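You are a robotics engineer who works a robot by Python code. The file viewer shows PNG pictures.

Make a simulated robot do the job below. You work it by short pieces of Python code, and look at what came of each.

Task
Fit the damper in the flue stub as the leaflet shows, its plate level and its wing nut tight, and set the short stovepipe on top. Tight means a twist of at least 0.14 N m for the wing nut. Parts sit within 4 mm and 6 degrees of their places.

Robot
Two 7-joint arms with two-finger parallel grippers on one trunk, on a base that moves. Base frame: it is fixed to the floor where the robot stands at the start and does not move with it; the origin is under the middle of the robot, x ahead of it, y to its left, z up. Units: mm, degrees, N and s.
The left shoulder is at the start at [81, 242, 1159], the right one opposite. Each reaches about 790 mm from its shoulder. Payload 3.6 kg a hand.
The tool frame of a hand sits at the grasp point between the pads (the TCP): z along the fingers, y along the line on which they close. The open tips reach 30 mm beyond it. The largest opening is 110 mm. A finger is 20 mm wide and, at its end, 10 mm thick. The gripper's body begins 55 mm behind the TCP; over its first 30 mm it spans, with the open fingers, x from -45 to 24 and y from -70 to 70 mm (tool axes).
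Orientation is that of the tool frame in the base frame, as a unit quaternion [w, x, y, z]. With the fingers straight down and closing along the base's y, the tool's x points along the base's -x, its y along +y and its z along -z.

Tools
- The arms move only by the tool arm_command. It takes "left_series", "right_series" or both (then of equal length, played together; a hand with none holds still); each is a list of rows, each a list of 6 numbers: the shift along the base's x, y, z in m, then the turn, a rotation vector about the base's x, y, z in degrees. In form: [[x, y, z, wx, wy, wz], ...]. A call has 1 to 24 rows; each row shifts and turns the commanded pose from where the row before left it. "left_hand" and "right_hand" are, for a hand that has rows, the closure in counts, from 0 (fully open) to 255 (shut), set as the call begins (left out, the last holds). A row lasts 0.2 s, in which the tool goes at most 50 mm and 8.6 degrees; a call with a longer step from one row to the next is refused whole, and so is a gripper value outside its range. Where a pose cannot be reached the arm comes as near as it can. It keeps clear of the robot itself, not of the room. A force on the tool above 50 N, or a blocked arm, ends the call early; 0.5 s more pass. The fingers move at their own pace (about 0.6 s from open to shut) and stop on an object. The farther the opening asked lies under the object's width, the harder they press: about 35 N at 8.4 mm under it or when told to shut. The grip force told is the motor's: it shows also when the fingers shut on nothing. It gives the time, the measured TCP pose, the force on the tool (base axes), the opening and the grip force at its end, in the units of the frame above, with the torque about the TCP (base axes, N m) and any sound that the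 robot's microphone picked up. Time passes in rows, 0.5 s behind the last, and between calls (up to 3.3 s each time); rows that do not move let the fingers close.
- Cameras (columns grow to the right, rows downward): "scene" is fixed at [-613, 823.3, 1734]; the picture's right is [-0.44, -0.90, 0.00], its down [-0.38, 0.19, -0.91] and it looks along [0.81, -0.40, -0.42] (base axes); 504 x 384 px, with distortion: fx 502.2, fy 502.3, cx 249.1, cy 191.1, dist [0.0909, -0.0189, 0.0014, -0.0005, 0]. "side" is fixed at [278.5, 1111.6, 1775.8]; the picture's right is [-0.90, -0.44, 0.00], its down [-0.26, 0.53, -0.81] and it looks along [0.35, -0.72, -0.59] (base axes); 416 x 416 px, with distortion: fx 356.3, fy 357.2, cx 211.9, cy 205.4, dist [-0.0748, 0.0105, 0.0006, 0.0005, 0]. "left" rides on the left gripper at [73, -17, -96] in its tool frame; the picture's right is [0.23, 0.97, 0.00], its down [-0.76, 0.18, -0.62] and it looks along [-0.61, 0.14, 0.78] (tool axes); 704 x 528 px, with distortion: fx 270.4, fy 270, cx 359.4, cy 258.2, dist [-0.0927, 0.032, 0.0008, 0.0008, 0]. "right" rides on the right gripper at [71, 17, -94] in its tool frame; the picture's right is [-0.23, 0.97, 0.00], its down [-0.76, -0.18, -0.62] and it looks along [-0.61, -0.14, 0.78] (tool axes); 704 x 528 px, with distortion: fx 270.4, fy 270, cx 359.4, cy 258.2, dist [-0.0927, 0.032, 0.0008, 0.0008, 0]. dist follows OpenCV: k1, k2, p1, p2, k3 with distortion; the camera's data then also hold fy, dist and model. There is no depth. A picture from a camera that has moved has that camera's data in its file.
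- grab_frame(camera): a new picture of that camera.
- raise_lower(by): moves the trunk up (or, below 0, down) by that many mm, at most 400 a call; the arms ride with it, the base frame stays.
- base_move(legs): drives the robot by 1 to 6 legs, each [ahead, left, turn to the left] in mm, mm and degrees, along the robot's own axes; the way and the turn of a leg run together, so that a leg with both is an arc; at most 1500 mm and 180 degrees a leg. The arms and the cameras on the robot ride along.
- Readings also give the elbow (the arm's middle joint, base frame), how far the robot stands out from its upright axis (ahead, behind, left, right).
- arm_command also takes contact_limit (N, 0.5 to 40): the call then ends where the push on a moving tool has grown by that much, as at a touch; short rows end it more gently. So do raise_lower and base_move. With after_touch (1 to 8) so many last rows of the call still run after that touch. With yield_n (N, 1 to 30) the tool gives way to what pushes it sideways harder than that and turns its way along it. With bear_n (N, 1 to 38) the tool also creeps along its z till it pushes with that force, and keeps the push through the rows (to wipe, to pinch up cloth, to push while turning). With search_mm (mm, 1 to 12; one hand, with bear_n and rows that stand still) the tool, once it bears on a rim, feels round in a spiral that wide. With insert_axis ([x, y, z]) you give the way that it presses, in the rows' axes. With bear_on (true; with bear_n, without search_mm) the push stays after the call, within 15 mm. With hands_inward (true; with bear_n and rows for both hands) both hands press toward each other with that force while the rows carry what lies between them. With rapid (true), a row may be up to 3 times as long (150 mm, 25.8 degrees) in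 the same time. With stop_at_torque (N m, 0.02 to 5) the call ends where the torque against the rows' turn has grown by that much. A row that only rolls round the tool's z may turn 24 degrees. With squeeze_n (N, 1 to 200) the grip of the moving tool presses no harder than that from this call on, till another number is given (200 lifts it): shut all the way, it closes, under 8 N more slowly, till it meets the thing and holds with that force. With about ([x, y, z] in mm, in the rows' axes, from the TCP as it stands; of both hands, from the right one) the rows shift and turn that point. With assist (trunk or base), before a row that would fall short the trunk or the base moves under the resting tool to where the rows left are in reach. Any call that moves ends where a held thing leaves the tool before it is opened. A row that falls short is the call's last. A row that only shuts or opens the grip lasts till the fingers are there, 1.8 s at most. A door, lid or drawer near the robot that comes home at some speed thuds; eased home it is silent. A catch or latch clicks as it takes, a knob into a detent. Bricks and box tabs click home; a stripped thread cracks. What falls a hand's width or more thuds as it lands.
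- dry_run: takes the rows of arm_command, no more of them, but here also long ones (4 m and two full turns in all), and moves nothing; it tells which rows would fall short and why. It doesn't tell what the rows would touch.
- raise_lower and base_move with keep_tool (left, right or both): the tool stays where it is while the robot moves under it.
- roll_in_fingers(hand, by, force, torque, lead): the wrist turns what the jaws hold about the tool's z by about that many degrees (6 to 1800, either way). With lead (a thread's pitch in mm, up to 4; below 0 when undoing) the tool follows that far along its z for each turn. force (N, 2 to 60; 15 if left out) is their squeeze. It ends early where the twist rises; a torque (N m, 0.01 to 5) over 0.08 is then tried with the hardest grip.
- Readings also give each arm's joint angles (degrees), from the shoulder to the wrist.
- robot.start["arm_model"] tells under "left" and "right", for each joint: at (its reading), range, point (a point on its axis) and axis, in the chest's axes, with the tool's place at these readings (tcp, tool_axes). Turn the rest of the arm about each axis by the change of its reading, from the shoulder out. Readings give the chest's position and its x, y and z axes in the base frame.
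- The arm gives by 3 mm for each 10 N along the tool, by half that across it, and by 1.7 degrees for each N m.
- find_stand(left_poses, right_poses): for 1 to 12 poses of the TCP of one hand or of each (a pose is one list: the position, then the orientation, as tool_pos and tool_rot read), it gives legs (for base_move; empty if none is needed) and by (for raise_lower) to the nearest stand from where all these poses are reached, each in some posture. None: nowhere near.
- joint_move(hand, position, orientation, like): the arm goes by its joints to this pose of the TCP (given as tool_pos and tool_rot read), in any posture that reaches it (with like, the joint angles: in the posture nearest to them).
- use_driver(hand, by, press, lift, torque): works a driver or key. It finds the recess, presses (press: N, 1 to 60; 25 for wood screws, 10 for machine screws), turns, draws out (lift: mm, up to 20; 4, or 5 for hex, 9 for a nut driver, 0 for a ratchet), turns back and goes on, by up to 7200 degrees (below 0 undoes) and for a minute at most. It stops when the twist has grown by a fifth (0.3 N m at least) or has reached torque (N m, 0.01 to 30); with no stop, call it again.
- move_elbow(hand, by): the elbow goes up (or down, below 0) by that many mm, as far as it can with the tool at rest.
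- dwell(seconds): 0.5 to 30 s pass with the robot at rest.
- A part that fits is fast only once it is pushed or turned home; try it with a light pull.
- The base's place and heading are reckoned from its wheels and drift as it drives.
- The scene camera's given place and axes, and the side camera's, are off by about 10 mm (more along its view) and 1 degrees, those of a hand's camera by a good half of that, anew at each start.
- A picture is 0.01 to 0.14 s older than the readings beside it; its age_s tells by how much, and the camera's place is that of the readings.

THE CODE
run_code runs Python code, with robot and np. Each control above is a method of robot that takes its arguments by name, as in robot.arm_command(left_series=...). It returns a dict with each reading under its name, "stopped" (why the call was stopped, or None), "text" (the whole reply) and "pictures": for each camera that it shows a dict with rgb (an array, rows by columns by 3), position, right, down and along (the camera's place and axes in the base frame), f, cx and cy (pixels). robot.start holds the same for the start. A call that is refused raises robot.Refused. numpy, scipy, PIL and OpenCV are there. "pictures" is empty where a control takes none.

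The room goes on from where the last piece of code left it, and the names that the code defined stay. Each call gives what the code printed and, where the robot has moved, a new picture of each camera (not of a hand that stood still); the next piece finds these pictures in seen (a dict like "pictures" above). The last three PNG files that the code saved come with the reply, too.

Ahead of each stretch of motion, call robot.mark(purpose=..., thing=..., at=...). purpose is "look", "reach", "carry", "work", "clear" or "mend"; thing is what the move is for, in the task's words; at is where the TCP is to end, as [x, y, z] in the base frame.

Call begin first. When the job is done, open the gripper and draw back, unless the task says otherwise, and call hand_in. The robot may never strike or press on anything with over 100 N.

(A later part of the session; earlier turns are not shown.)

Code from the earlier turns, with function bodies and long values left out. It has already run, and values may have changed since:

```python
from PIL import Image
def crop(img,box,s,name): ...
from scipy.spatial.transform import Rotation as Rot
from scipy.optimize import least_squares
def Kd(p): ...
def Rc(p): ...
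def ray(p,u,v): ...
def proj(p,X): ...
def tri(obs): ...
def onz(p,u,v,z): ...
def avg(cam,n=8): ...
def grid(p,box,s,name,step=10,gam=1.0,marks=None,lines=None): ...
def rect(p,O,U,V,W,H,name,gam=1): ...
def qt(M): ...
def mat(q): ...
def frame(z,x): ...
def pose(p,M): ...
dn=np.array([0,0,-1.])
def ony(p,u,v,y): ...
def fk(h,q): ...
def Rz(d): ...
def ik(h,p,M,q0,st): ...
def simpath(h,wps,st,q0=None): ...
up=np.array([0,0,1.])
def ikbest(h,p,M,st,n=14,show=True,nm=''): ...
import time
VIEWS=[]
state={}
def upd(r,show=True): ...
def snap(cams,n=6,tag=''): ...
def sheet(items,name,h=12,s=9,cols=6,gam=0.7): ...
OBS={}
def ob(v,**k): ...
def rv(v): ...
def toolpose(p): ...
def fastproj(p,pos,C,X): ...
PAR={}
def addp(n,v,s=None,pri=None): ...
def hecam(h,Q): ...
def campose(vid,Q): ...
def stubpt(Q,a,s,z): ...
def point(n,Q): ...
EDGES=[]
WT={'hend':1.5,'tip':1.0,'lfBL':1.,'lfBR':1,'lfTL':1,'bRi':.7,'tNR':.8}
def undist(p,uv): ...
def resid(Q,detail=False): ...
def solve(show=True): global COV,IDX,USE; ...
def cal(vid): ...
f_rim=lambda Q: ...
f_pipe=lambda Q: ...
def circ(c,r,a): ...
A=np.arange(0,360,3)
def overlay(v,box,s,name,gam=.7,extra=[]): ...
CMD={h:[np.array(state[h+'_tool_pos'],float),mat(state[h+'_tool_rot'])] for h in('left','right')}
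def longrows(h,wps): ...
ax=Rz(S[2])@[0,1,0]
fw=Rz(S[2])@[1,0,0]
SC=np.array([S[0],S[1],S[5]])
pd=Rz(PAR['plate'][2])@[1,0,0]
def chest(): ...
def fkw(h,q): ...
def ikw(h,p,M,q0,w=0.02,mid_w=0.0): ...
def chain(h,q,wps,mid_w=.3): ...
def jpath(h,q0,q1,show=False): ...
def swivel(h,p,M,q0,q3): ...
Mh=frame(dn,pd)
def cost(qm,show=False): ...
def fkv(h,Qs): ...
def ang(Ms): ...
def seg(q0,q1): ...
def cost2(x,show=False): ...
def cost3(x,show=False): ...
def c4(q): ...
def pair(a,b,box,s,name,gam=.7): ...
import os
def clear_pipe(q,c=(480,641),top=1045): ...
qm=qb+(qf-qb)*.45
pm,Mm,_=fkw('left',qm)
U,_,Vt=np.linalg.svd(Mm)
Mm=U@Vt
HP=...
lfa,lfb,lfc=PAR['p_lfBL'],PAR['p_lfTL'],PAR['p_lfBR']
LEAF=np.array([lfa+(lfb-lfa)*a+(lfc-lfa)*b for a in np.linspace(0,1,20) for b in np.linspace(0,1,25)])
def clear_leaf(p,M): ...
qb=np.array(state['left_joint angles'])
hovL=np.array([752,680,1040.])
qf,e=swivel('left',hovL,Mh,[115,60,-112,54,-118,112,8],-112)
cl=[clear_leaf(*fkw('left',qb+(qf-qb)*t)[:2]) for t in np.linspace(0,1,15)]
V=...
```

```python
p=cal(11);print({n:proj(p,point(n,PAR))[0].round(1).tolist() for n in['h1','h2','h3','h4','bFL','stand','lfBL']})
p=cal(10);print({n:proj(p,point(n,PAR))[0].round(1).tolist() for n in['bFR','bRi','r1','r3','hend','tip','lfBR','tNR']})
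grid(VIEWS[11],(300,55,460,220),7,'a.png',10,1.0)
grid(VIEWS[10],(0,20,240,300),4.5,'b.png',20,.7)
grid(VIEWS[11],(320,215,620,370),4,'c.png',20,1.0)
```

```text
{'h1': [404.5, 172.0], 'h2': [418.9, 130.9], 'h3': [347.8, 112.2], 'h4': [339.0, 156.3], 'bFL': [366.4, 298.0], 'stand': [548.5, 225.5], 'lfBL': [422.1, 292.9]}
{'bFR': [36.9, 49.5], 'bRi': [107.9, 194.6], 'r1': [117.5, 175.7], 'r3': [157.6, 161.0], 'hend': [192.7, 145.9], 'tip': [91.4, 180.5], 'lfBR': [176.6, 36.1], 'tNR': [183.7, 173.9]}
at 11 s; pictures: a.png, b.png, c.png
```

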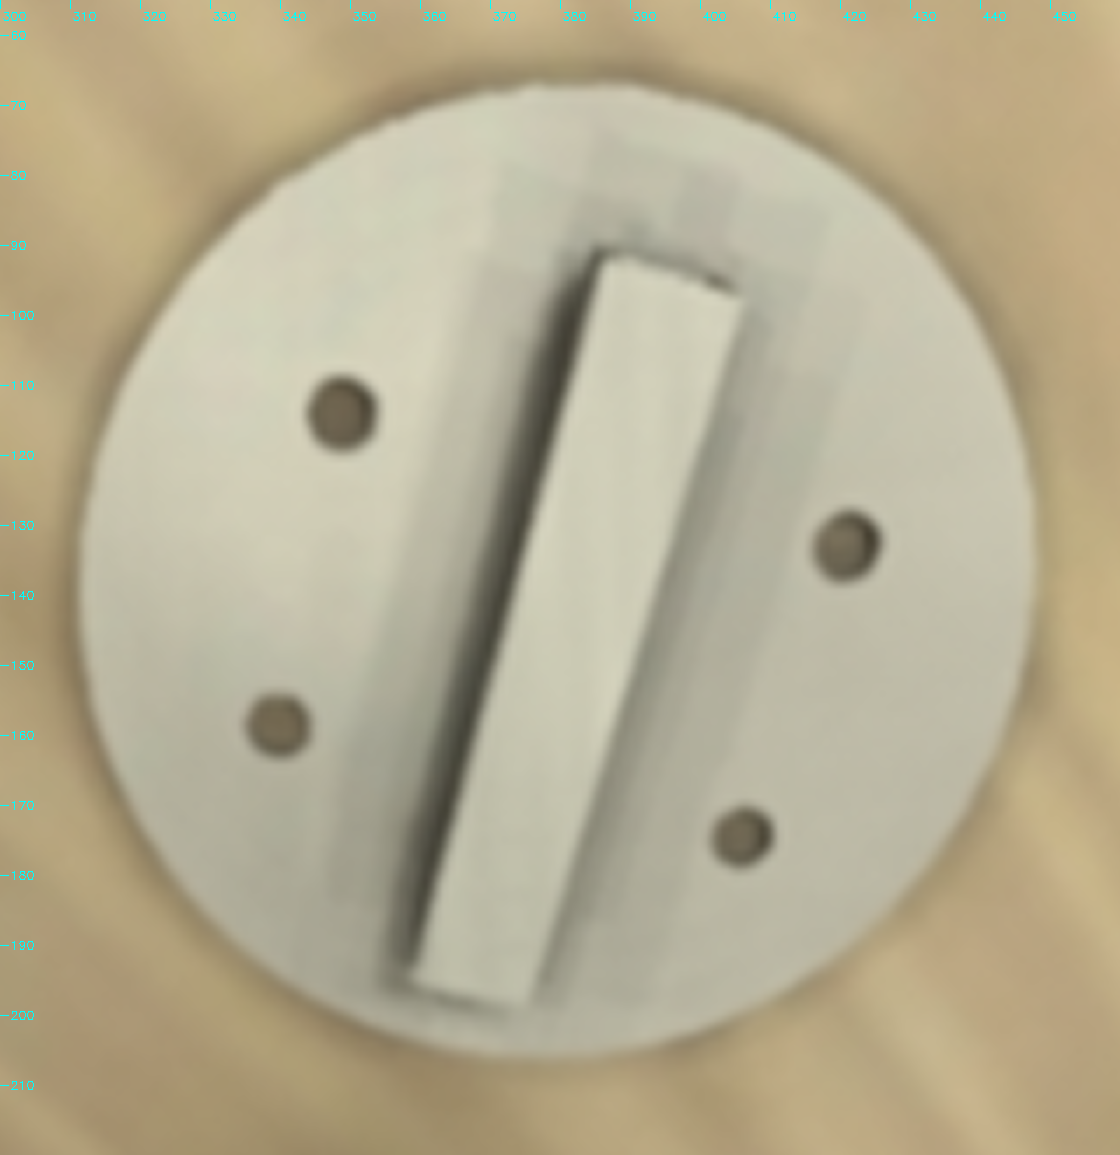

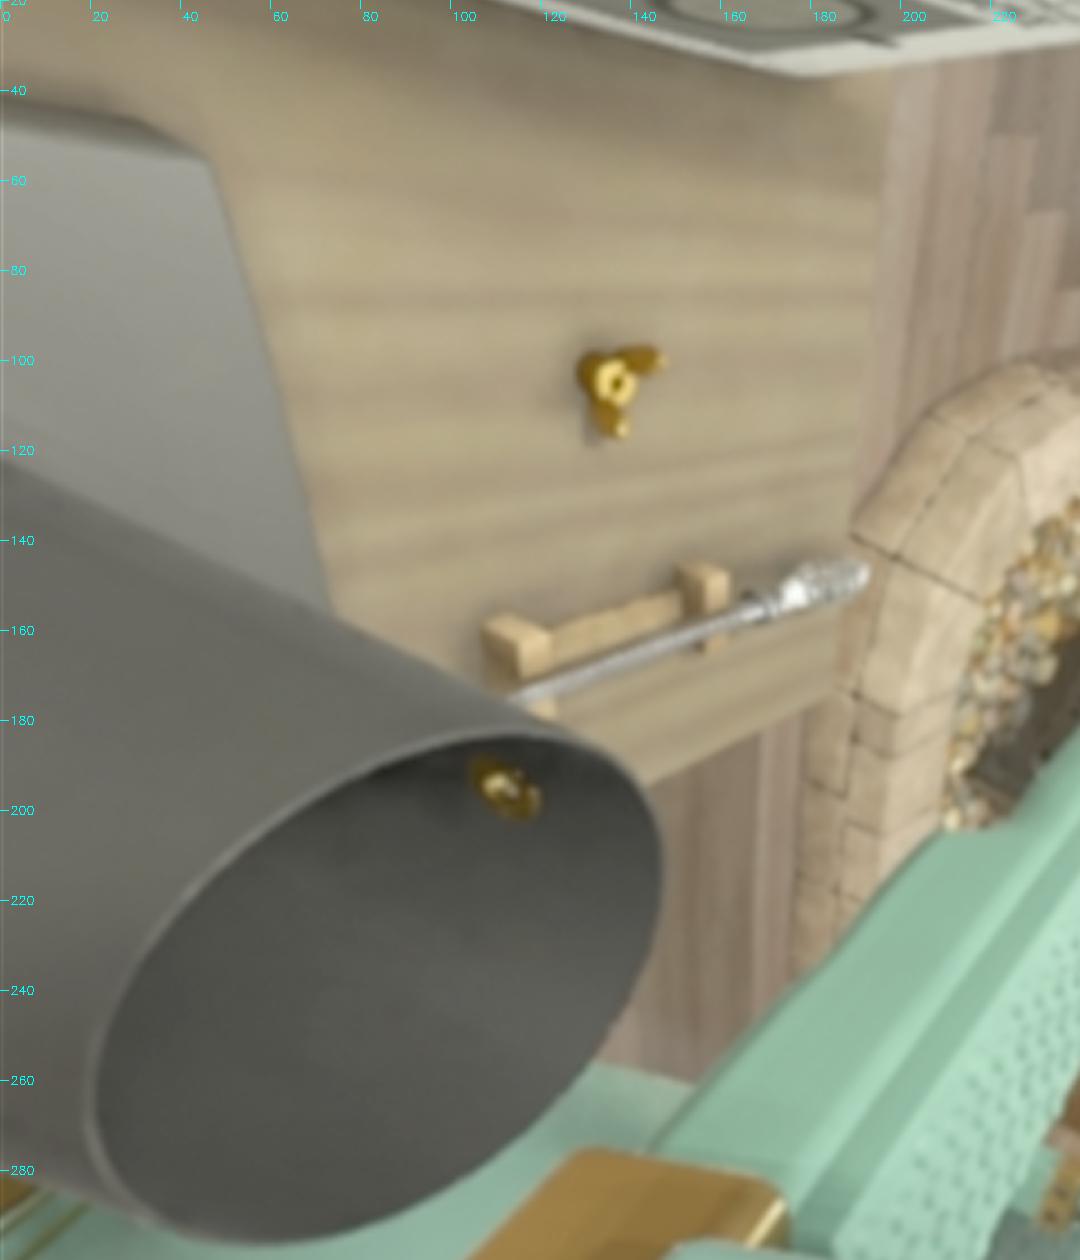

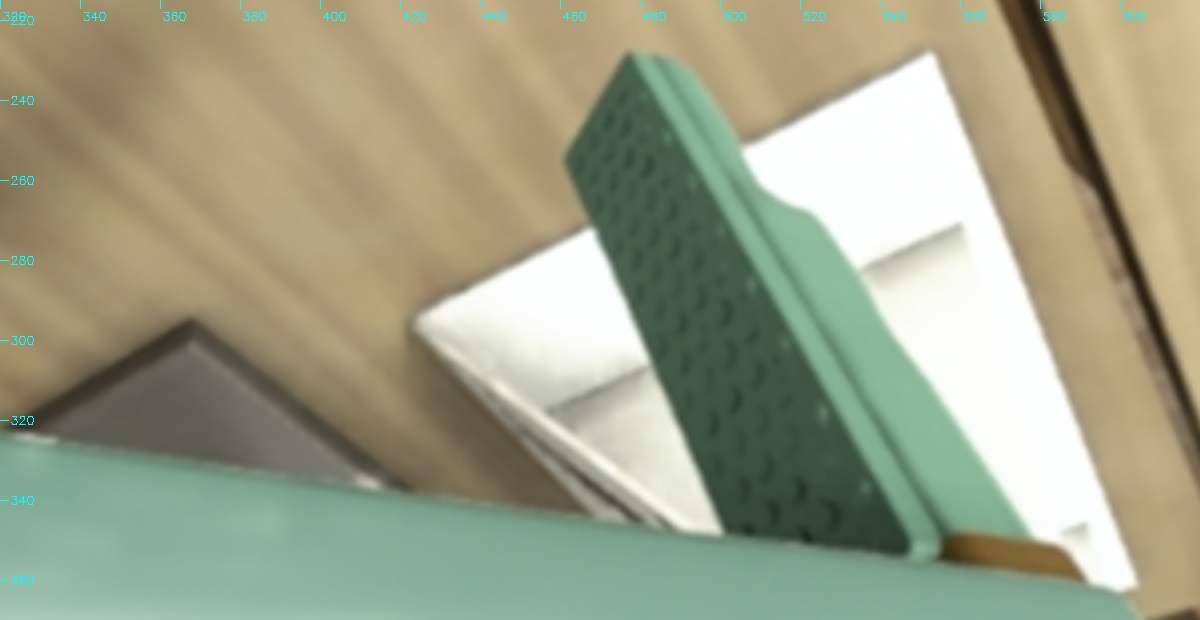

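```python
ob(11,h1=(406,174.5),h2=(421,133),h3=(348.9,113.9),h4=(339.8,158.6),bFL=(368,298.3),stand=(553.4,227.5),lfBL=(423,296))
ob(10,bFR=(46.3,55.5),bRi=(112.6,195.2),nut=(137,105.2),r2=(118.3,166),lfBR=(178,37),hend=(193.5,147))
ob(3,nut=(415.7,276.7));ob(2,nut=(125.3,261.3))
addp('slv',[50,9,17],[10,5,5]) # half length, half width, height over plate top
_pt=point
def point(n,Q):
    if n[:2] in('st','sb') and n[2:].isdigit():
        P=Q['plate'];s=Q['slv'];a,b={'1':(-1,-1),'2':(1,-1),'3':(1,1),'4':(-1,1)}[n[2]]
        return np.array([P[0],P[1],P[3]])+Rz(P[2])@[a*s[0],b*s[1],s[2] if n[1]=='t' else 0]
    return _pt(n,Q)
import inspect
MODEL={'bNR','bNL','bFR','bFL','bLo','bLi','bRi','bRo','h1','h2','h3','h4'}|{a+b for a in('st','sb') for b in'1234'}
def solve(show=True,only=None):
    global USE,COV,IDX
    cnt={}
    for v,n in OBS: cnt[n]=cnt.get(n,0)+1
    USE={n for n in cnt if cnt[n]>1 or n in MODEL}
    for v in {v for v,n in OBS}|{e[0] for e in EDGES}:
        if VIEWS[v]['cam'] in('left','right'): addp('v%d'%v,[0]*6,[.5,.5,.5,.1,.1,.1])
    for n in USE-MODEL:
        if 'p_'+n not in PAR: addp('p_'+n,tri([(cal(v),*uv) for (v,m),uv in OBS.items() if m==n])[0],100)
    names=list(PAR);ix=np.cumsum([0]+[len(PAR[n]) for n in names]);IDX={n:slice(ix[i],ix[i+1]) for i,n in enumerate(names)}
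    un=lambda x:{n:x[IDX[n]] for n in names}
    s=least_squares(lambda x:resid(un(x)),np.concatenate([PAR[n] for n in names]),loss='soft_l1',f_scale=2,max_nfev=15,x_scale='jac',ftol=1e-5)
    PAR.update({k:v.copy() for k,v in un(s.x).items()});COV=np.linalg.inv(s.jac.T@s.jac);sd_=np.sqrt(np.diag(COV))
    if show:
        print('cost',round(s.cost,1),len(s.fun))
        for n in names: print(n,PAR[n].round(2).tolist(),('+-'+str(sd_[IDX[n]].round(1).tolist())) if n[0]!='v' else '')
        print({k:e.round(1).tolist() for k,e in resid(PAR,True).items() if np.abs(e).max()>.9})
ob(11,st1=(375,199),st2=(406.4,96.8),st3=(386,90.9),st4=(358.3,194.8))
ob(7,st1=(682.9,185.5),st4=(698.6,174),sb1=(672,180.8))
ob(1,st1=(146.8,320.2),st2=(113.2,329.3),st3=(114.2,333.9),st4=(148,325.3),sb3=(114.8,337.2),sb4=(148.3,328.4))
ob(6,st4=(307.7,258.6),st3=(339.8,284.7),sb4=(309,254))
for n in MODEL:
    if n[0]=='s': WT[n]=.7
f_pl=lambda Q:(np.array([Q['plate'][0],Q['plate'][1],Q['plate'][3]]),Q['prad'][0])
EDGES.append((11,f_pl,undist(VIEWS[11],[(311.3,138),(382,66.6),(448,135),(378,206.2),(340,81),(427,86),(428,184),(330,186)]),.7))
EDGES.append((10,f_rim,undist(VIEWS[10],[(20,262),(40,220),(80,192),(115,183.3),(140,192),(147.3,213),(131,258),(95,287),(55,296.5),(28,286)]),1.0))
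t0=time.time();solve();print(time.time()-t0)
```

```text
cost 96.8 410
he_left [-5.48, -1.88, 4.99, 0.81, 0.47, 0.46] +-[0.3, 0.5, 0.7, 0.1, 0.1, 0.1]
he_right [3.14, 0.92, -14.78, -0.28, 0.56, 0.51] +-[0.3, 0.5, 0.7, 0.1, 0.1, 0.1]
he_scene [9.65, 13.75, 19.66, -0.2, 0.53, 0.82] +-[5.1, 4.5, 3.7, 0.2, 0.2, 0.1]
he_side [-5.24, 3.24, -7.11, 0.45, -0.56, -0.14] +-[3.7, 3.4, 2.3, 0.2, 0.2, 0.1]
start [-0.67, -3.58, 0.17] +-[1.3, 1.4, 0.1]
stub [530.1, 345.26, 9.16, 862.0, 123.42, 971.77, 73.76, 79.46, 1025.09, 75.77] +-[0.5, 0.5, 0.1, 0.9, 0.2, 0.9, 0.4, 0.6, 0.7, 0.2]
plate [756.86, 665.16, 43.42, 853.45, 22.09, 36.11] +-[0.6, 0.5, 0.2, 1.2, 0.2, 0.2]
scr [22.32, -63.93, 25.22, 45.91] +-[0.7, 0.7, 0.3, 0.6]
fing [9.36, 55.23, 29.48] +-[0.3, 0.3, 0.6]
v2 [0.04, 0.3, 0.56, -0.05, -0.05, 0.09] 
v3 [-0.05, -0.36, -0.49, -0.07, 0.04, -0.02] 
v6 [0.57, -0.34, 0.01, 0.07, -0.05, -0.01] 
v7 [-0.39, 0.27, 0.4, 0.06, -0.04, -0.03] 
p_tip [494.01, 196.99, 870.83] +-[1.7, 1.6, 3.6]
p_tNR [437.52, -87.43, 847.73] +-[1.4, 2.7, 3.6]
p_r1 [488.15, 139.88, 864.21] +-[1.0, 0.9, 2.1]
p_lfBR [750.68, 24.97, 853.75] +-[1.7, 2.5, 2.3]
p_lfBL [701.41, 441.28, 854.63] +-[1.5, 2.5, 2.7]
p_stand [893.64, 462.23, 851.1] +-[1.4, 2.0, 2.3]
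p_lfTL [852.38, 459.32, 1113.1] +-[3.0, 1.7, 1.5]
p_r3 [504.0, 41.33, 864.78] +-[1.1, 1.2, 2.2]
p_hend [534.01, -60.59, 872.45] +-[2.1, 3.0, 3.0]
pipe [479.97, 641.06, 1047.17, 75.99] +-[0.8, 0.6, 1.2, 0.3]
prad [68.4] +-[0.4]
slv [50.37, 9.12, 16.17] +-[0.3, 0.2, 0.6]
v10 [0.23, 0.08, -0.24, 0.07, -0.08, 0.1] 
v11 [-0.38, 0.04, -0.17, 0.03, 0.12, -0.02] 
p_nut [622.11, 106.41, 856.06] +-[0.9, 1.0, 1.3]
p_r2 [514.57, 145.55, 864.72] +-[0.9, 1.0, 1.5]
{(2, 'bNR'): [-1.1, -0.4], (3, 'bNR'): [-0.2, 1.3], (6, 'bNR'): [0.2, -1.0], (6, 'lfBR'): [1.4, -0.3], (10, 'bRi'): [-0.3, 1.2], (10, 'lfBR'): [1.1, 0.7], ('right', 'fa'): [1.5, -0.6], ('right', 'fb'): [1.1, 0.5], ('left', 'fc'): [1.0, -0.8], ('edge', 1, 6): [0.1, 0.9], ('edge', 4, 0): [0.4, 0.9], ('edge', 5, 6): [-0.0, 0.9], ('edge', 6, 2): [-0.3, 1.0], ('edge', 7, 1): [0.2, 0.9], ('edge', 8, 0): [0.1, 1.2]}
7.265469074249268
at 11 s; pictures: none, as the robot has not moved
```

```python
from scipy.interpolate import PchipInterpolator
CMD['left']=[hovL.copy(),Mh.copy()]
CMD['right']=[np.array([479.8,207.1,1133.4]),mat([-0.001,0.085,0.996,-0.001])]
def cnt(w): return int(round(np.clip(255*(1-w/110),0,255)))
def curve(h,wps):
    ps=[CMD[h][0]]+[np.array(w[0],float) for w in wps];Ms=[CMD[h][1]]+[w[1] for w in wps]
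    rs=[Rot.from_matrix(Ms[i+1]@Ms[i].T).as_rotvec() for i in range(len(wps))]
    d=[max(np.linalg.norm(ps[i+1]-ps[i])/50,np.degrees(np.linalg.norm(rs[i]))/8.6,1e-3) for i in range(len(wps))]
    s=np.r_[0,np.cumsum(d)];f=PchipInterpolator(s,np.array(ps)) if len(wps)>1 else (lambda u:ps[0]+(ps[1]-ps[0])*u/s[1])
    def at(t):
        u=t*s[-1];i=min(np.searchsorted(s,u,'right')-1,len(wps)-1)
        return f(u),Rot.from_rotvec(rs[i]*(u-s[i])/d[i]).as_matrix()@Ms[i]
    return at,s[-1]
def prof(n,ease):
    v=np.ones(n)
    if ease and n>3:
        k=min(3,n//3)
        for i in range(k): v[i]=v[-1-i]=(i+1)/(k+1)
    return np.r_[0,np.cumsum(v)]/v.sum()
def mkrows(at,ts):
    P=[at(t) for t in ts]
    return [[float(x) for x in np.r_[(P[i+1][0]-P[i][0])/1000,np.degrees(Rot.from_matrix(P[i+1][1]@P[i][1].T).as_rotvec())]] for i in range(len(P)-1)],P
def plan(left=None,right=None,n=None,ease=True,vmax=48,wmax=8.4):
    cs={h:curve(h,w) for h,w in(('left',left),('right',right)) if w}
    for m in([n] if n else range(1,25)):
        o={h:mkrows(c[0],prof(m,ease)) for h,c in cs.items()}
        if all(np.linalg.norm(r[:3])*1000<=vmax and np.linalg.norm(r[3:])<=wmax for h in o for r in o[h][0]): return o
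    if n: return o
    raise ValueError('too long')
def go(left=None,right=None,n=None,ease=True,vmax=48,wmax=8.4,hold=0,dry=False,show=True,**kw):
    o=plan(left,right,n,ease,vmax,wmax);a={h+'_series':o[h][0]+[[0.]*6]*hold for h in o}
    if dry: print(robot.dry_run(**a)['text']);return o
    r=upd(robot.arm_command(**a,**kw),False)
    for h in o:
        CMD[h]=[np.array(o[h][1][-1][0]),o[h][1][-1][1]]
        if r['stopped']: CMD[h]=[np.array(state[h+'_tool_pos'],float),mat(state[h+'_tool_rot'])]
    if show: brief(r)
    return r
def brief(r):
    skip=('stands out','chest','trunk','robot x')
    print('\n'.join(l for l in r['text'].split('\n') if not l.startswith(skip)))
    for h in CMD:
        print(h,'meas-cmd',(np.array(state[h+'_tool_pos'])-CMD[h][0]).round(1),np.degrees(Rot.from_matrix(mat(state[h+'_tool_rot'])@CMD[h][1].T).as_rotvec()).round(2))
def model():
    global ax,fw,SC,pd,PC
    S=PAR['stub'];ax=Rz(S[2])@[0,1,0];fw=Rz(S[2])@[1,0,0];SC=np.array([S[0],S[1],S[5]]);pd=Rz(PAR['plate'][2])@[1,0,0];PC=PAR['plate'][[0,1,3]]
model()
Mh=frame(dn,pd);rd=Rz(8.8)@[0,1,0]
Lw=[([PC[0],PC[1],925],Mh)]
Mpre=frame(rd+dn*.25,up)
Rw=[([520,40,1060],Rot.from_matrix([CMD['right'][1],Mpre]).mean().as_matrix()),([537,-72,945],Mpre)]
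o=go(Lw,Rw,dry=True);print(len(o['left'][0]))
robot.mark(purpose='reach',thing='damper plate and damper rod',at=[PC[0],PC[1],885])
r=go(Lw,Rw,left_hand=cnt(50),right_hand=cnt(55))
print('pipe clearance',clear_pipe(np.array(state['left_joint angles'])))
V=snap(['left','right'],8,'pre')
```

```text
every row is in reach
15
time_s: 15.1
left_tool_pos: [756.7, 666.7, 924.9]
left_tool_rot: [0.0, 0.929, 0.37, -0.002]
left_ft_force: [0.4, 0.3, 0.2]
left_moment: [0.02, 0.04, 0.0]
left_grip_width: 50.2
left_gripper_force: 0.0
left_joint angles: [96.8, 60.5, -96.8, 53.1, -115.5, 98.4, 15.3]
left_elbow: [467.2, 647.3, 1153.6]
right_tool_pos: [536.6, -73.3, 944.5]
right_tool_rot: [-0.467, 0.514, 0.597, 0.402]
right_ft_force: [-0.4, -0.5, 0.0]
right_moment: [0.02, 0.01, -0.01]
right_grip_width: 54.4
right_gripper_force: 0.0
right_joint angles: [75.3, 57.4, -87.3, 86.3, -48.1, 88.5, -131.6]
right_elbow: [299.7, -328.1, 1089.5]
left joints allow a turn about the tool's z of: [190.0, -160.0]
right joints allow a turn about the tool's z of: [330.0, -40.0]
stops so far: 1
left meas-cmd [-0.2  1.5 -0.1] [-0.08  0.21  0.01]
right meas-cmd [-0.4 -1.3 -0.5] [ 0.1   0.02 -0.25]
pipe clearance 97
view 13 left pre
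view 14 right pre
at 15 s; pictures: scene, right, left, side
```

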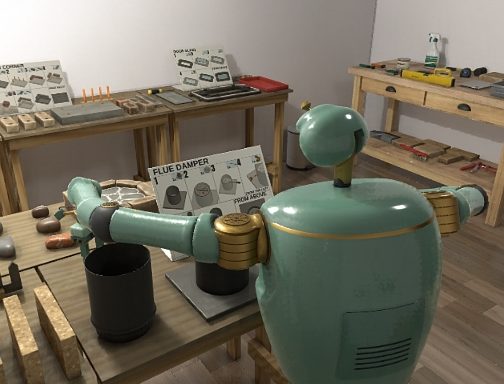

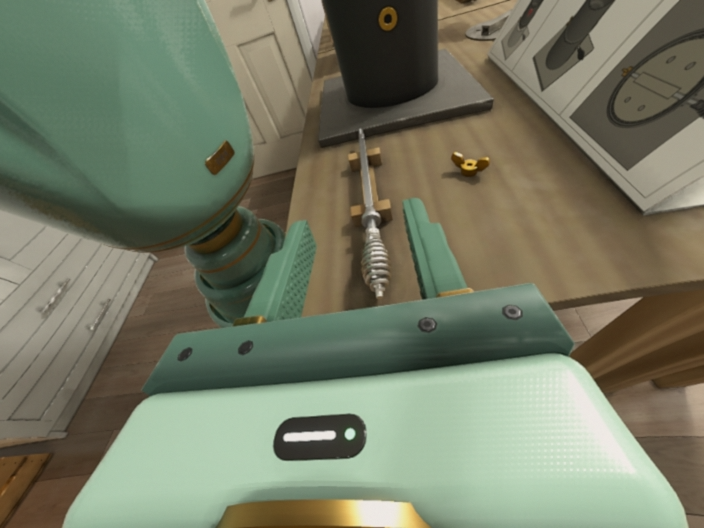

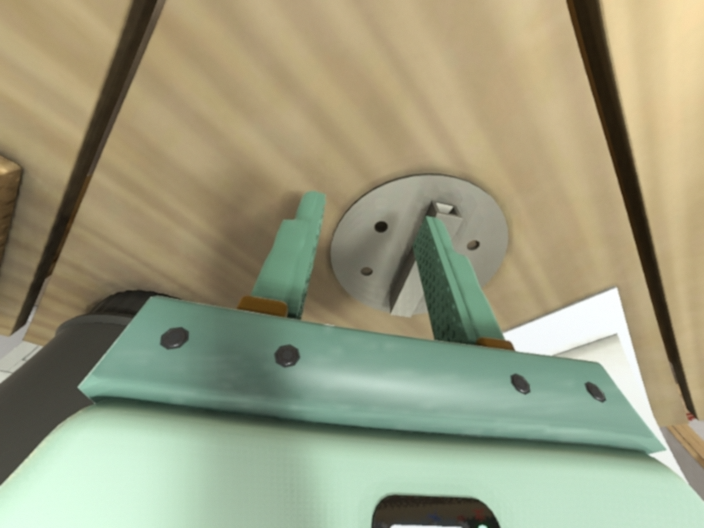

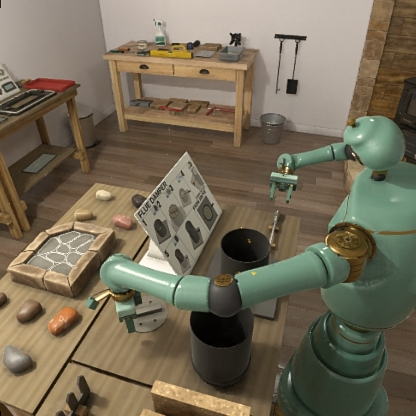

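```python
V2=snap(['side','scene'],8,'pre')
pair(VIEWS[12],V2['side'],(85,260,265,400),3.6,'a.png')
overlay(13,(300,150,540,330),5,'b.png',1.0)
overlay(14,(300,0,520,320),4,'c.png',.8,extra=[np.array([PAR['p_'+n] for n in('tip','hend','nut','r1','r2','r3')])])
c13=cal(13);print([onz(c13,*uv,853.4) for uv in[(381,227),(367,271),(474,245)]])
```

```text
view 15 side pre
view 16 scene pre
[array([746.1, 635.2, 853.4]), array([715.2, 605. , 853.4]), array([797.1, 583.6, 853.4])]
at 15 s; pictures: a.png, b.png, c.png
```

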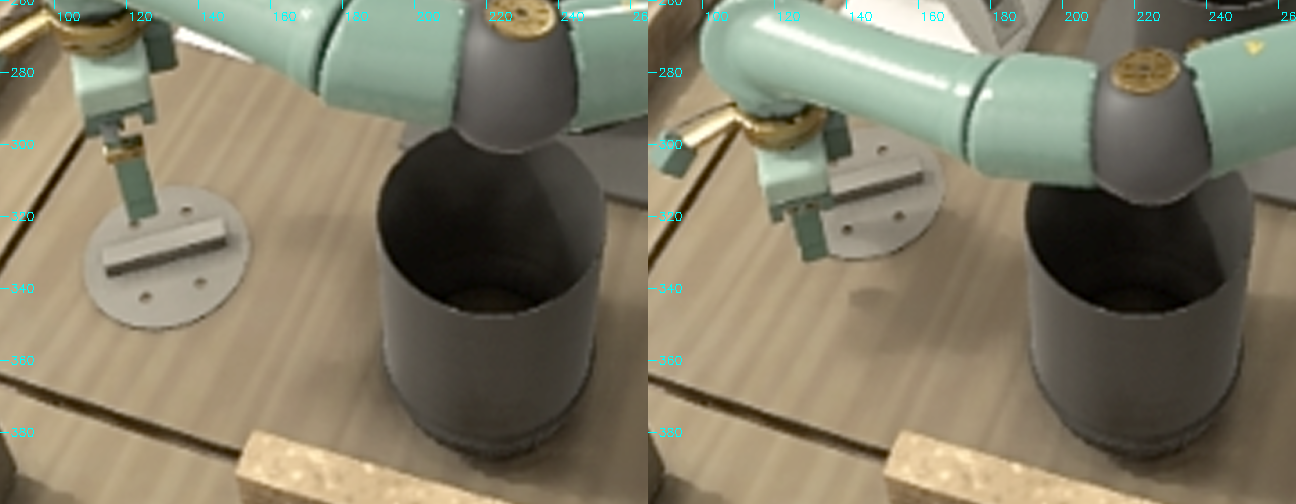

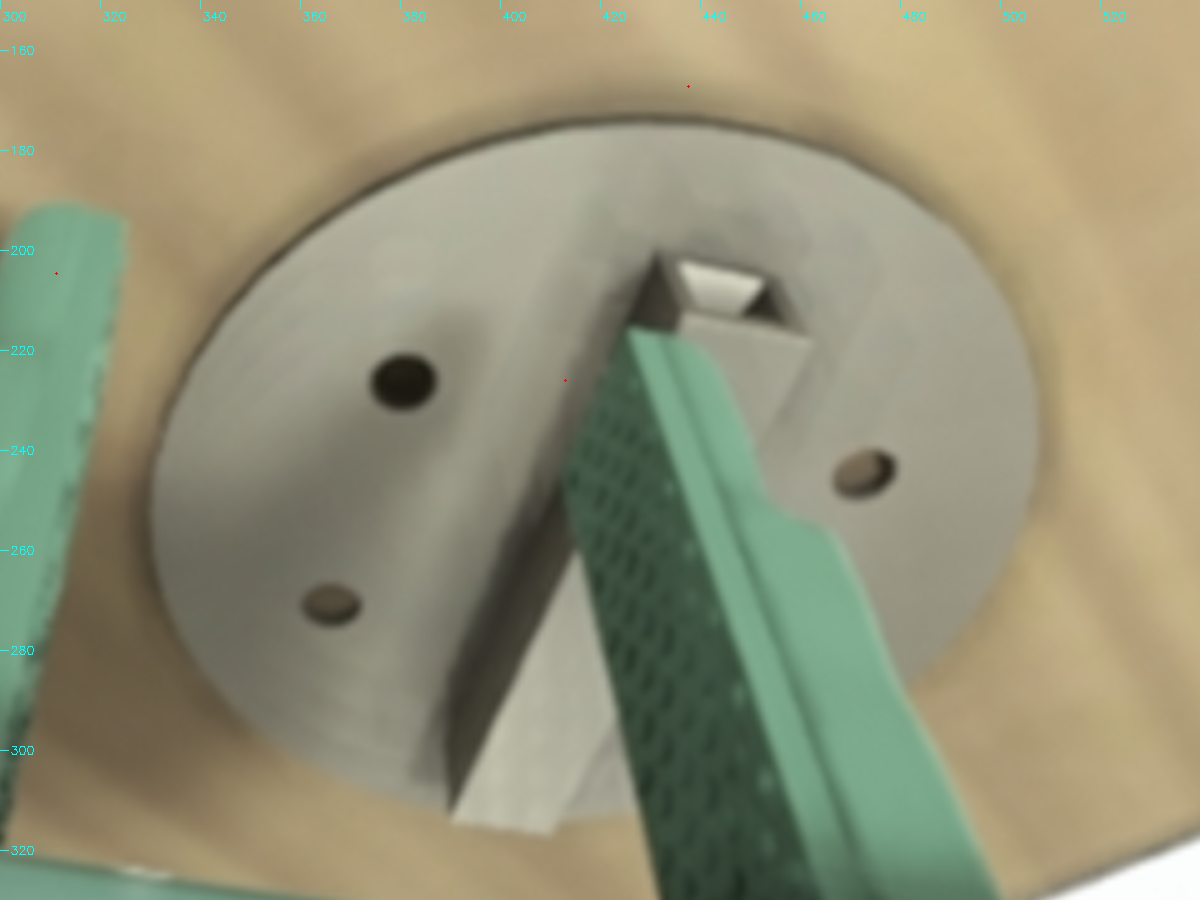

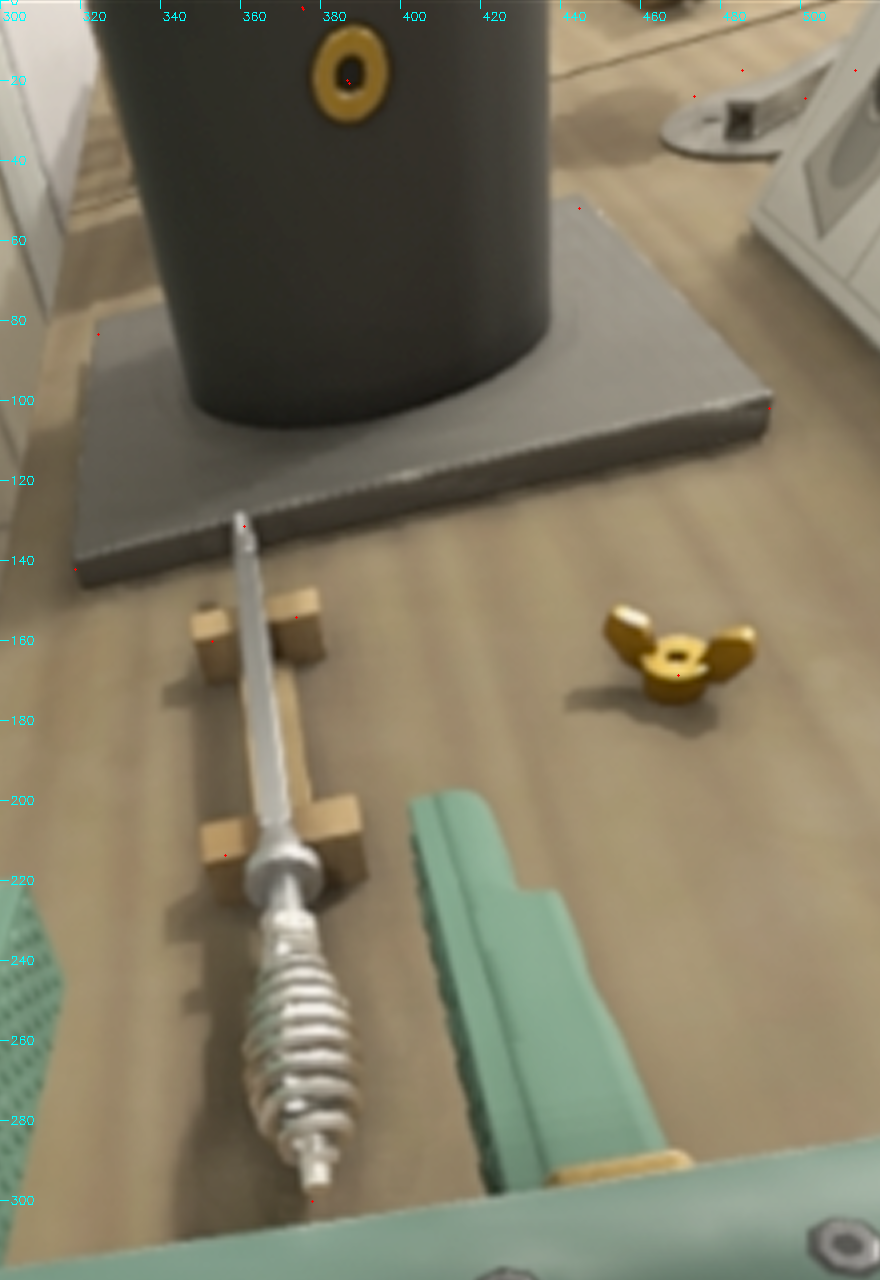

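```python
addp('plate2',[756,594,44],[20,20,5])
_pt2=point
def point(n,Q):
    if n.startswith('n_'):
        Q2=dict(Q);P=Q['plate'].copy();P[:3]=Q['plate2'];Q2['plate']=P;return _pt2(n[2:],Q2)
    return _pt2(n,Q)
MODEL|={'n_'+n for n in MODEL if n[0] in 'hs'}
ob(13,n_h3=(380.7,226.3),n_h4=(366.3,271),n_h2=(472.9,244.7),n_st2=(462.3,217.8),n_sb2=(454.5,204.8),n_sb3=(431.3,200.3),n_st4=(390.3,314.2),n_st1=(410.6,316.8),stand=(617.5,287.5))
ob(15,n_h1=(150,301.4),n_h4=(154.6,320),n_h3=(140.3,323.6))
ob(14,bRo=(387.6,18.3),bNR=(318.8,139.8),bFR=(493.3,98.8),bFL=(444.5,48.8),nut=(469.3,163.8),r1=(353,156.3),r2=(373.6,151),r3=(356,210.2),hend=(379.2,296),tip=(359.8,128.5))
ob(7,r4=(277.3,205.3));ob(14,r4=(382.5,204.5))
for n in MODEL:
    if n.startswith('n_s'): WT[n]=.7
it=[(v,n,*p) for (v,n),p in OBS.items() if v in(13,14,15)]
sheet(it,'a.png',cols=6)
f_pl2=lambda Q:(np.array([Q['plate2'][0],Q['plate2'][1],Q['plate'][3]]),Q['prad'][0])
EDGES.append((13,f_pl2,undist(VIEWS[13],[(330.3,250),(340,220),(380,184.6),(430,174.6),(470,183),(500,207),(507.5,235),(495,272),(350,298)]),.6))
solve()
grid(VIEWS[14],(340,195,410,305),10,'b.png',10,1.)
grid(VIEWS[14],(440,135,500,190),14,'c.png',10,1.)
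```

```text
cost 120.8 485
he_left [-5.56, -1.41, 4.51, 0.82, 0.44, 0.46] +-[0.3, 0.5, 0.6, 0.1, 0.1, 0.1]
he_right [3.21, 1.29, -15.23, -0.17, 0.56, 0.49] +-[0.3, 0.5, 0.7, 0.1, 0.1, 0.1]
he_scene [9.93, 13.34, 20.83, -0.22, 0.57, 0.87] +-[5.1, 4.5, 3.5, 0.2, 0.2, 0.1]
he_side [-4.99, 2.62, -7.56, 0.44, -0.51, -0.1] +-[3.7, 3.3, 2.1, 0.2, 0.2, 0.1]
start [0.21, -3.85, 0.26] +-[1.0, 1.3, 0.1]
stub [530.53, 345.56, 9.21, 863.43, 123.32, 972.49, 73.99, 79.33, 1026.08, 75.74] +-[0.4, 0.4, 0.1, 0.6, 0.2, 0.6, 0.4, 0.6, 0.6, 0.2]
plate [757.04, 665.36, 43.49, 854.27, 22.1, 36.04] +-[0.5, 0.5, 0.2, 0.8, 0.1, 0.2]
scr [22.15, -64.57, 25.26, 45.98] +-[0.7, 0.7, 0.3, 0.5]
fing [9.31, 55.21, 28.74] +-[0.3, 0.3, 0.7]
v2 [0.07, 0.16, 0.62, -0.1, -0.07, 0.06] 
v3 [-0.07, -0.21, -0.75, -0.04, 0.09, 0.01] 
v6 [0.6, -0.27, 0.04, 0.03, -0.05, 0.02] 
v7 [-0.31, 0.75, 0.44, 0.06, 0.01, 0.01] 
p_tip [493.76, 197.55, 872.96] +-[1.0, 1.2, 1.3]
p_tNR [438.18, -85.88, 850.11] +-[1.3, 2.5, 3.3]
p_r1 [488.59, 140.68, 866.73] +-[0.6, 0.7, 0.7]
p_lfBR [750.81, 25.92, 855.49] +-[1.6, 2.4, 2.0]
p_lfBL [701.77, 441.64, 855.64] +-[1.5, 2.4, 2.5]
p_stand [893.61, 463.41, 853.1] +-[1.0, 1.7, 1.5]
p_lfTL [852.68, 459.96, 1114.14] +-[3.0, 1.6, 1.4]
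p_r3 [504.18, 42.23, 866.86] +-[0.6, 0.7, 0.7]
p_hend [534.83, -59.56, 874.21] +-[1.0, 1.2, 1.5]
pipe [480.15, 641.15, 1048.03, 75.95] +-[0.7, 0.5, 1.0, 0.3]
prad [68.35] +-[0.3]
slv [50.14, 8.88, 16.55] +-[0.2, 0.2, 0.4]
v10 [0.41, -0.04, -0.11, 0.01, -0.07, 0.13] 
v11 [-0.25, 0.26, -0.17, 0.04, 0.09, -0.0] 
p_nut [621.96, 107.87, 858.76] +-[0.6, 0.7, 0.7]
p_r2 [514.73, 146.26, 866.64] +-[0.6, 0.7, 0.7]
plate2 [755.05, 594.13, 44.34] +-[0.5, 0.6, 0.2]
v13 [-0.21, -0.27, 0.33, -0.01, -0.01, -0.03] 
v14 [-0.15, -0.23, -0.41, -0.12, 0.06, 0.0] 
p_r4 [530.7, 46.74, 866.83] +-[0.6, 0.8, 0.8]
{(1, 'bFL'): [-0.0, -0.9], (2, 'bNR'): [-1.1, -0.4], (2, 'bNL'): [-0.8, 0.9], (3, 'bNR'): [-0.2, 1.2], (6, 'bNR'): [0.1, -0.9], (6, 'lfBR'): [1.3, -0.3], (10, 'bFR'): [-1.0, -0.3], (10, 'lfBR'): [1.1, 0.6], (13, 'n_sb2'): [1.0, 0.2], ('right', 'fa'): [1.4, -0.8], ('right', 'fb'): [0.9, 0.1], ('left', 'fc'): [1.0, -0.9], ('edge', 1, 6): [0.1, 1.0], ('edge', 4, 0): [0.4, 1.0], ('edge', 5, 6): [-0.0, 0.9], ('edge', 6, 2): [-0.3, 0.9], ('edge', 7, 1): [0.2, 0.9], ('edge', 8, 0): [0.0, 1.1]}
at 15 s; pictures: a.png, b.png, c.png
```

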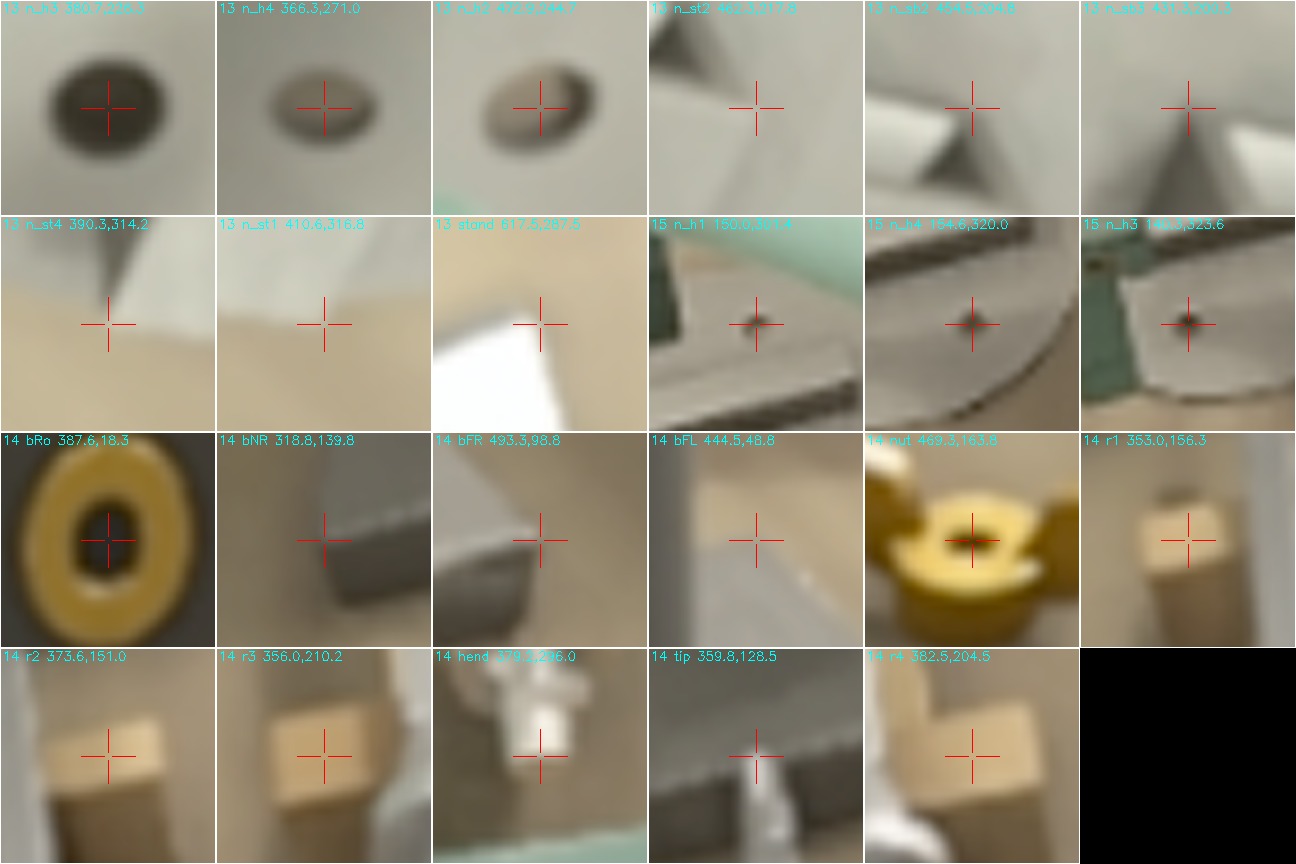

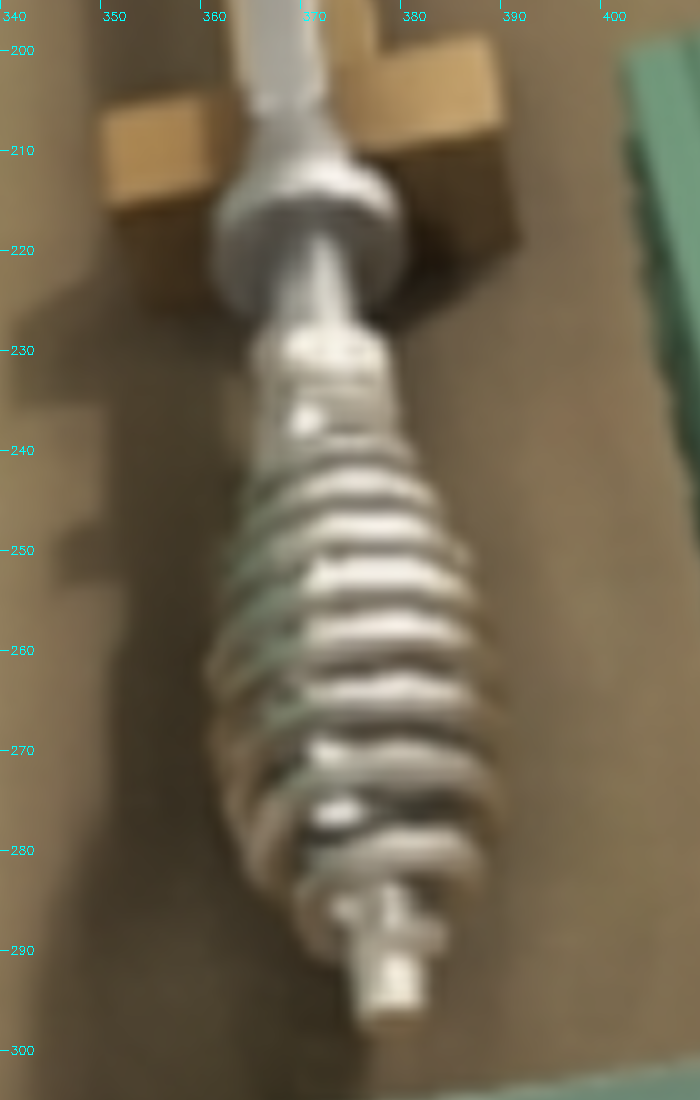

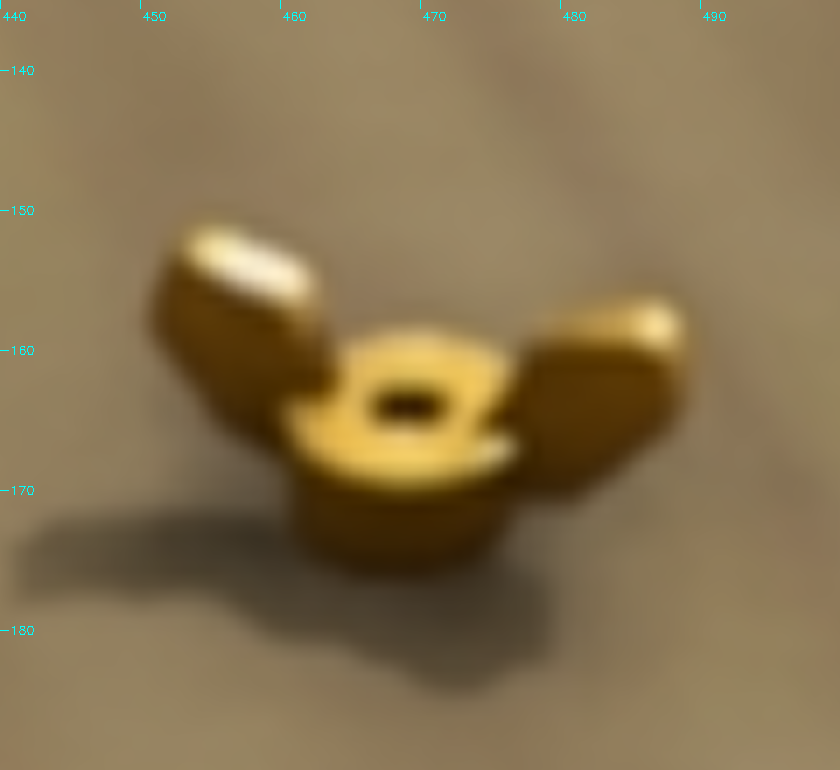

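```python
c14=cal(14);c7=cal(7)
print('collar',tri([(c14,370.8,220),(c7,257.8,209.5)]),'barrel',tri([(c14,375.3,266),(c7,238,221.5)]))
print('edge',[onz(c14,*uv,851) for uv in[(560,301),(700,277)]])
model();P2=PAR['plate2'];PC=np.array([P2[0],P2[1],PAR['plate'][3]]);pd=Rz(P2[2])@[1,0,0];Mh=frame(dn,pd)
rd=PAR['p_tip']-PAR['p_hend'];rd[2]=0;rd/=np.linalg.norm(rd);Mr=frame(rd,up)
G=PAR['p_hend']+22*rd;G[2]=872.5;print(G,rd)
Lw=[([PC[0],PC[1]+8,914],Mh),([PC[0],PC[1],891],Mh)]
Rw=[(G-rd*10+up*22,frame(rd+dn*.06,up)),(G,Mr)]
go(Lw,Rw,n=8,dry=True)
robot.mark(purpose='reach',thing='damper plate and damper rod',at=[float(PC[0]),float(PC[1]),885.])
r=go(Lw,Rw,n=8,left_hand=cnt(44),right_hand=cnt(46))
print('pipe clearance',clear_pipe(np.array(state['left_joint angles'])))
V=snap(['left','right'],8,'astride')
```

```text
collar (array([522.4,  18.7, 874.5]), [0.2, 0.2]) barrel (array([529. , -28.5, 868.6]), [0.1, 0.1])
edge [array([664.1, -54.8, 851. ]), array([754.8, -37.9, 851. ])]
[531.36441847 -37.83941034 872.5       ] [-0.1577455  0.9874798  0.       ]
every row is in reach
time_s: 17.2
left_tool_pos: [754.6, 593.5, 892.4]
left_tool_rot: [-0.002, 0.926, 0.378, 0.0]
left_ft_force: [0.0, 0.4, 0.0]
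left_moment: [-0.01, 0.01, 0.0]
left_grip_width: 44.3
left_gripper_force: 0.1
left_joint angles: [93.3, 59.5, -94.6, 65.7, -117.6, 95.0, 31.8]
left_elbow: [473.6, 644.0, 1135.5]
right_tool_pos: [531.4, -37.4, 872.0]
right_tool_rot: [-0.537, 0.461, 0.537, 0.459]
right_ft_force: [-0.5, -0.3, 0.6]
right_moment: [0.0, -0.01, -0.01]
right_grip_width: 46.6
right_gripper_force: 0.0
right_joint angles: [62.7, 47.2, -85.7, 74.3, -41.9, 94.5, -147.4]
right_elbow: [317.6, -289.1, 1017.2]
left joints allow a turn about the tool's z of: [200.0, -140.0]
right joints allow a turn about the tool's z of: [350.0, -30.0]
stops so far: 1
left meas-cmd [-0.4 -0.6  1.4] [0.21 0.09 0.08]
right meas-cmd [ 0.   0.4 -0.5] [-0.12  0.11 -0.24]
pipe clearance 75
view 17 left astride
view 18 right astride
at 17 s; pictures: scene, right, left, side
```

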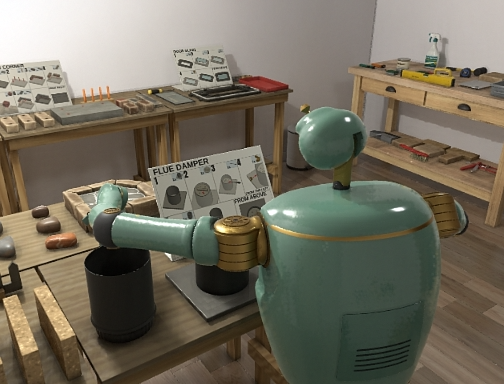

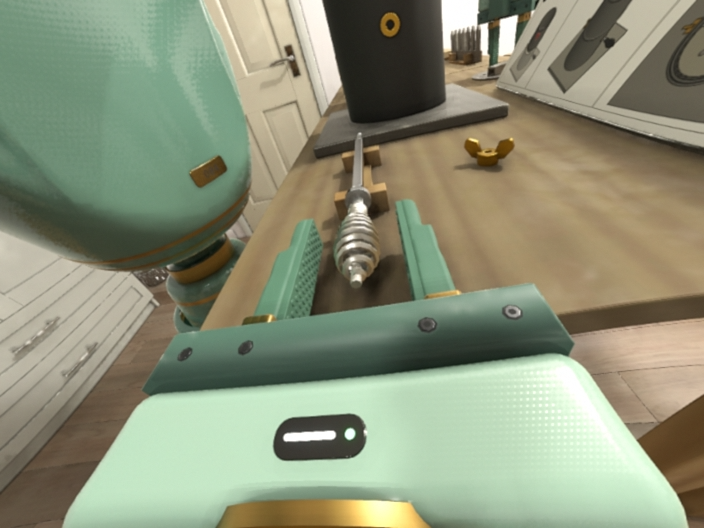

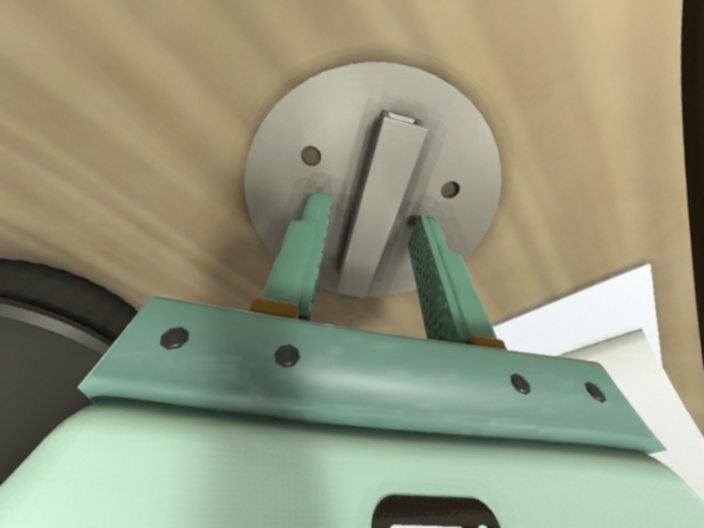

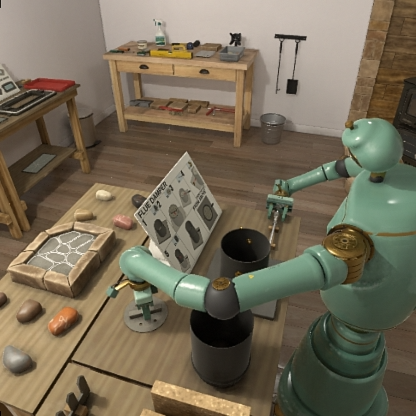

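```python
def toolpts(h,X,vid=None):
    t,C=hecam(h,PAR);return fastproj(VIEWS[6],t,C,np.array(X,float))
def toolray(h,u,v):
    t,C=hecam(h,PAR);n=undist(VIEWS[6],[(u,v)])[0];d=C.T@np.array([n[0],n[1],1]);return t,d/np.linalg.norm(d)
def toolon(h,u,v,k,val):
    t,d=toolray(h,u,v);return (t+d*(val-t[k])/d[k]).round(1)
mk=toolpts('right',[(0,0,z) for z in range(-22,240,10)])
grid(VIEWS[18],(300,120,440,300),6.5,'a.png',10,1.,marks=mk)
c=cal(17)
grid(VIEWS[17],(235,50,515,310),4.2,'b.png',10,1.,marks=proj(c,[point('n_'+n,PAR) for n in['h2','h3','st1','st2','st3','st4','sb2','sb3']]+list(circ(*f_pl2(PAR),A))))
c=cal(18)
grid(VIEWS[18],(300,0,530,180),5,'c.png',10,.8,marks=proj(c,[point(n,PAR) for n in['bRo','bNR','bFR','bFL','nut','r1','r2','r3','r4','tip']]))
```

```text
at 17 s; pictures: a.png, b.png, c.png
```

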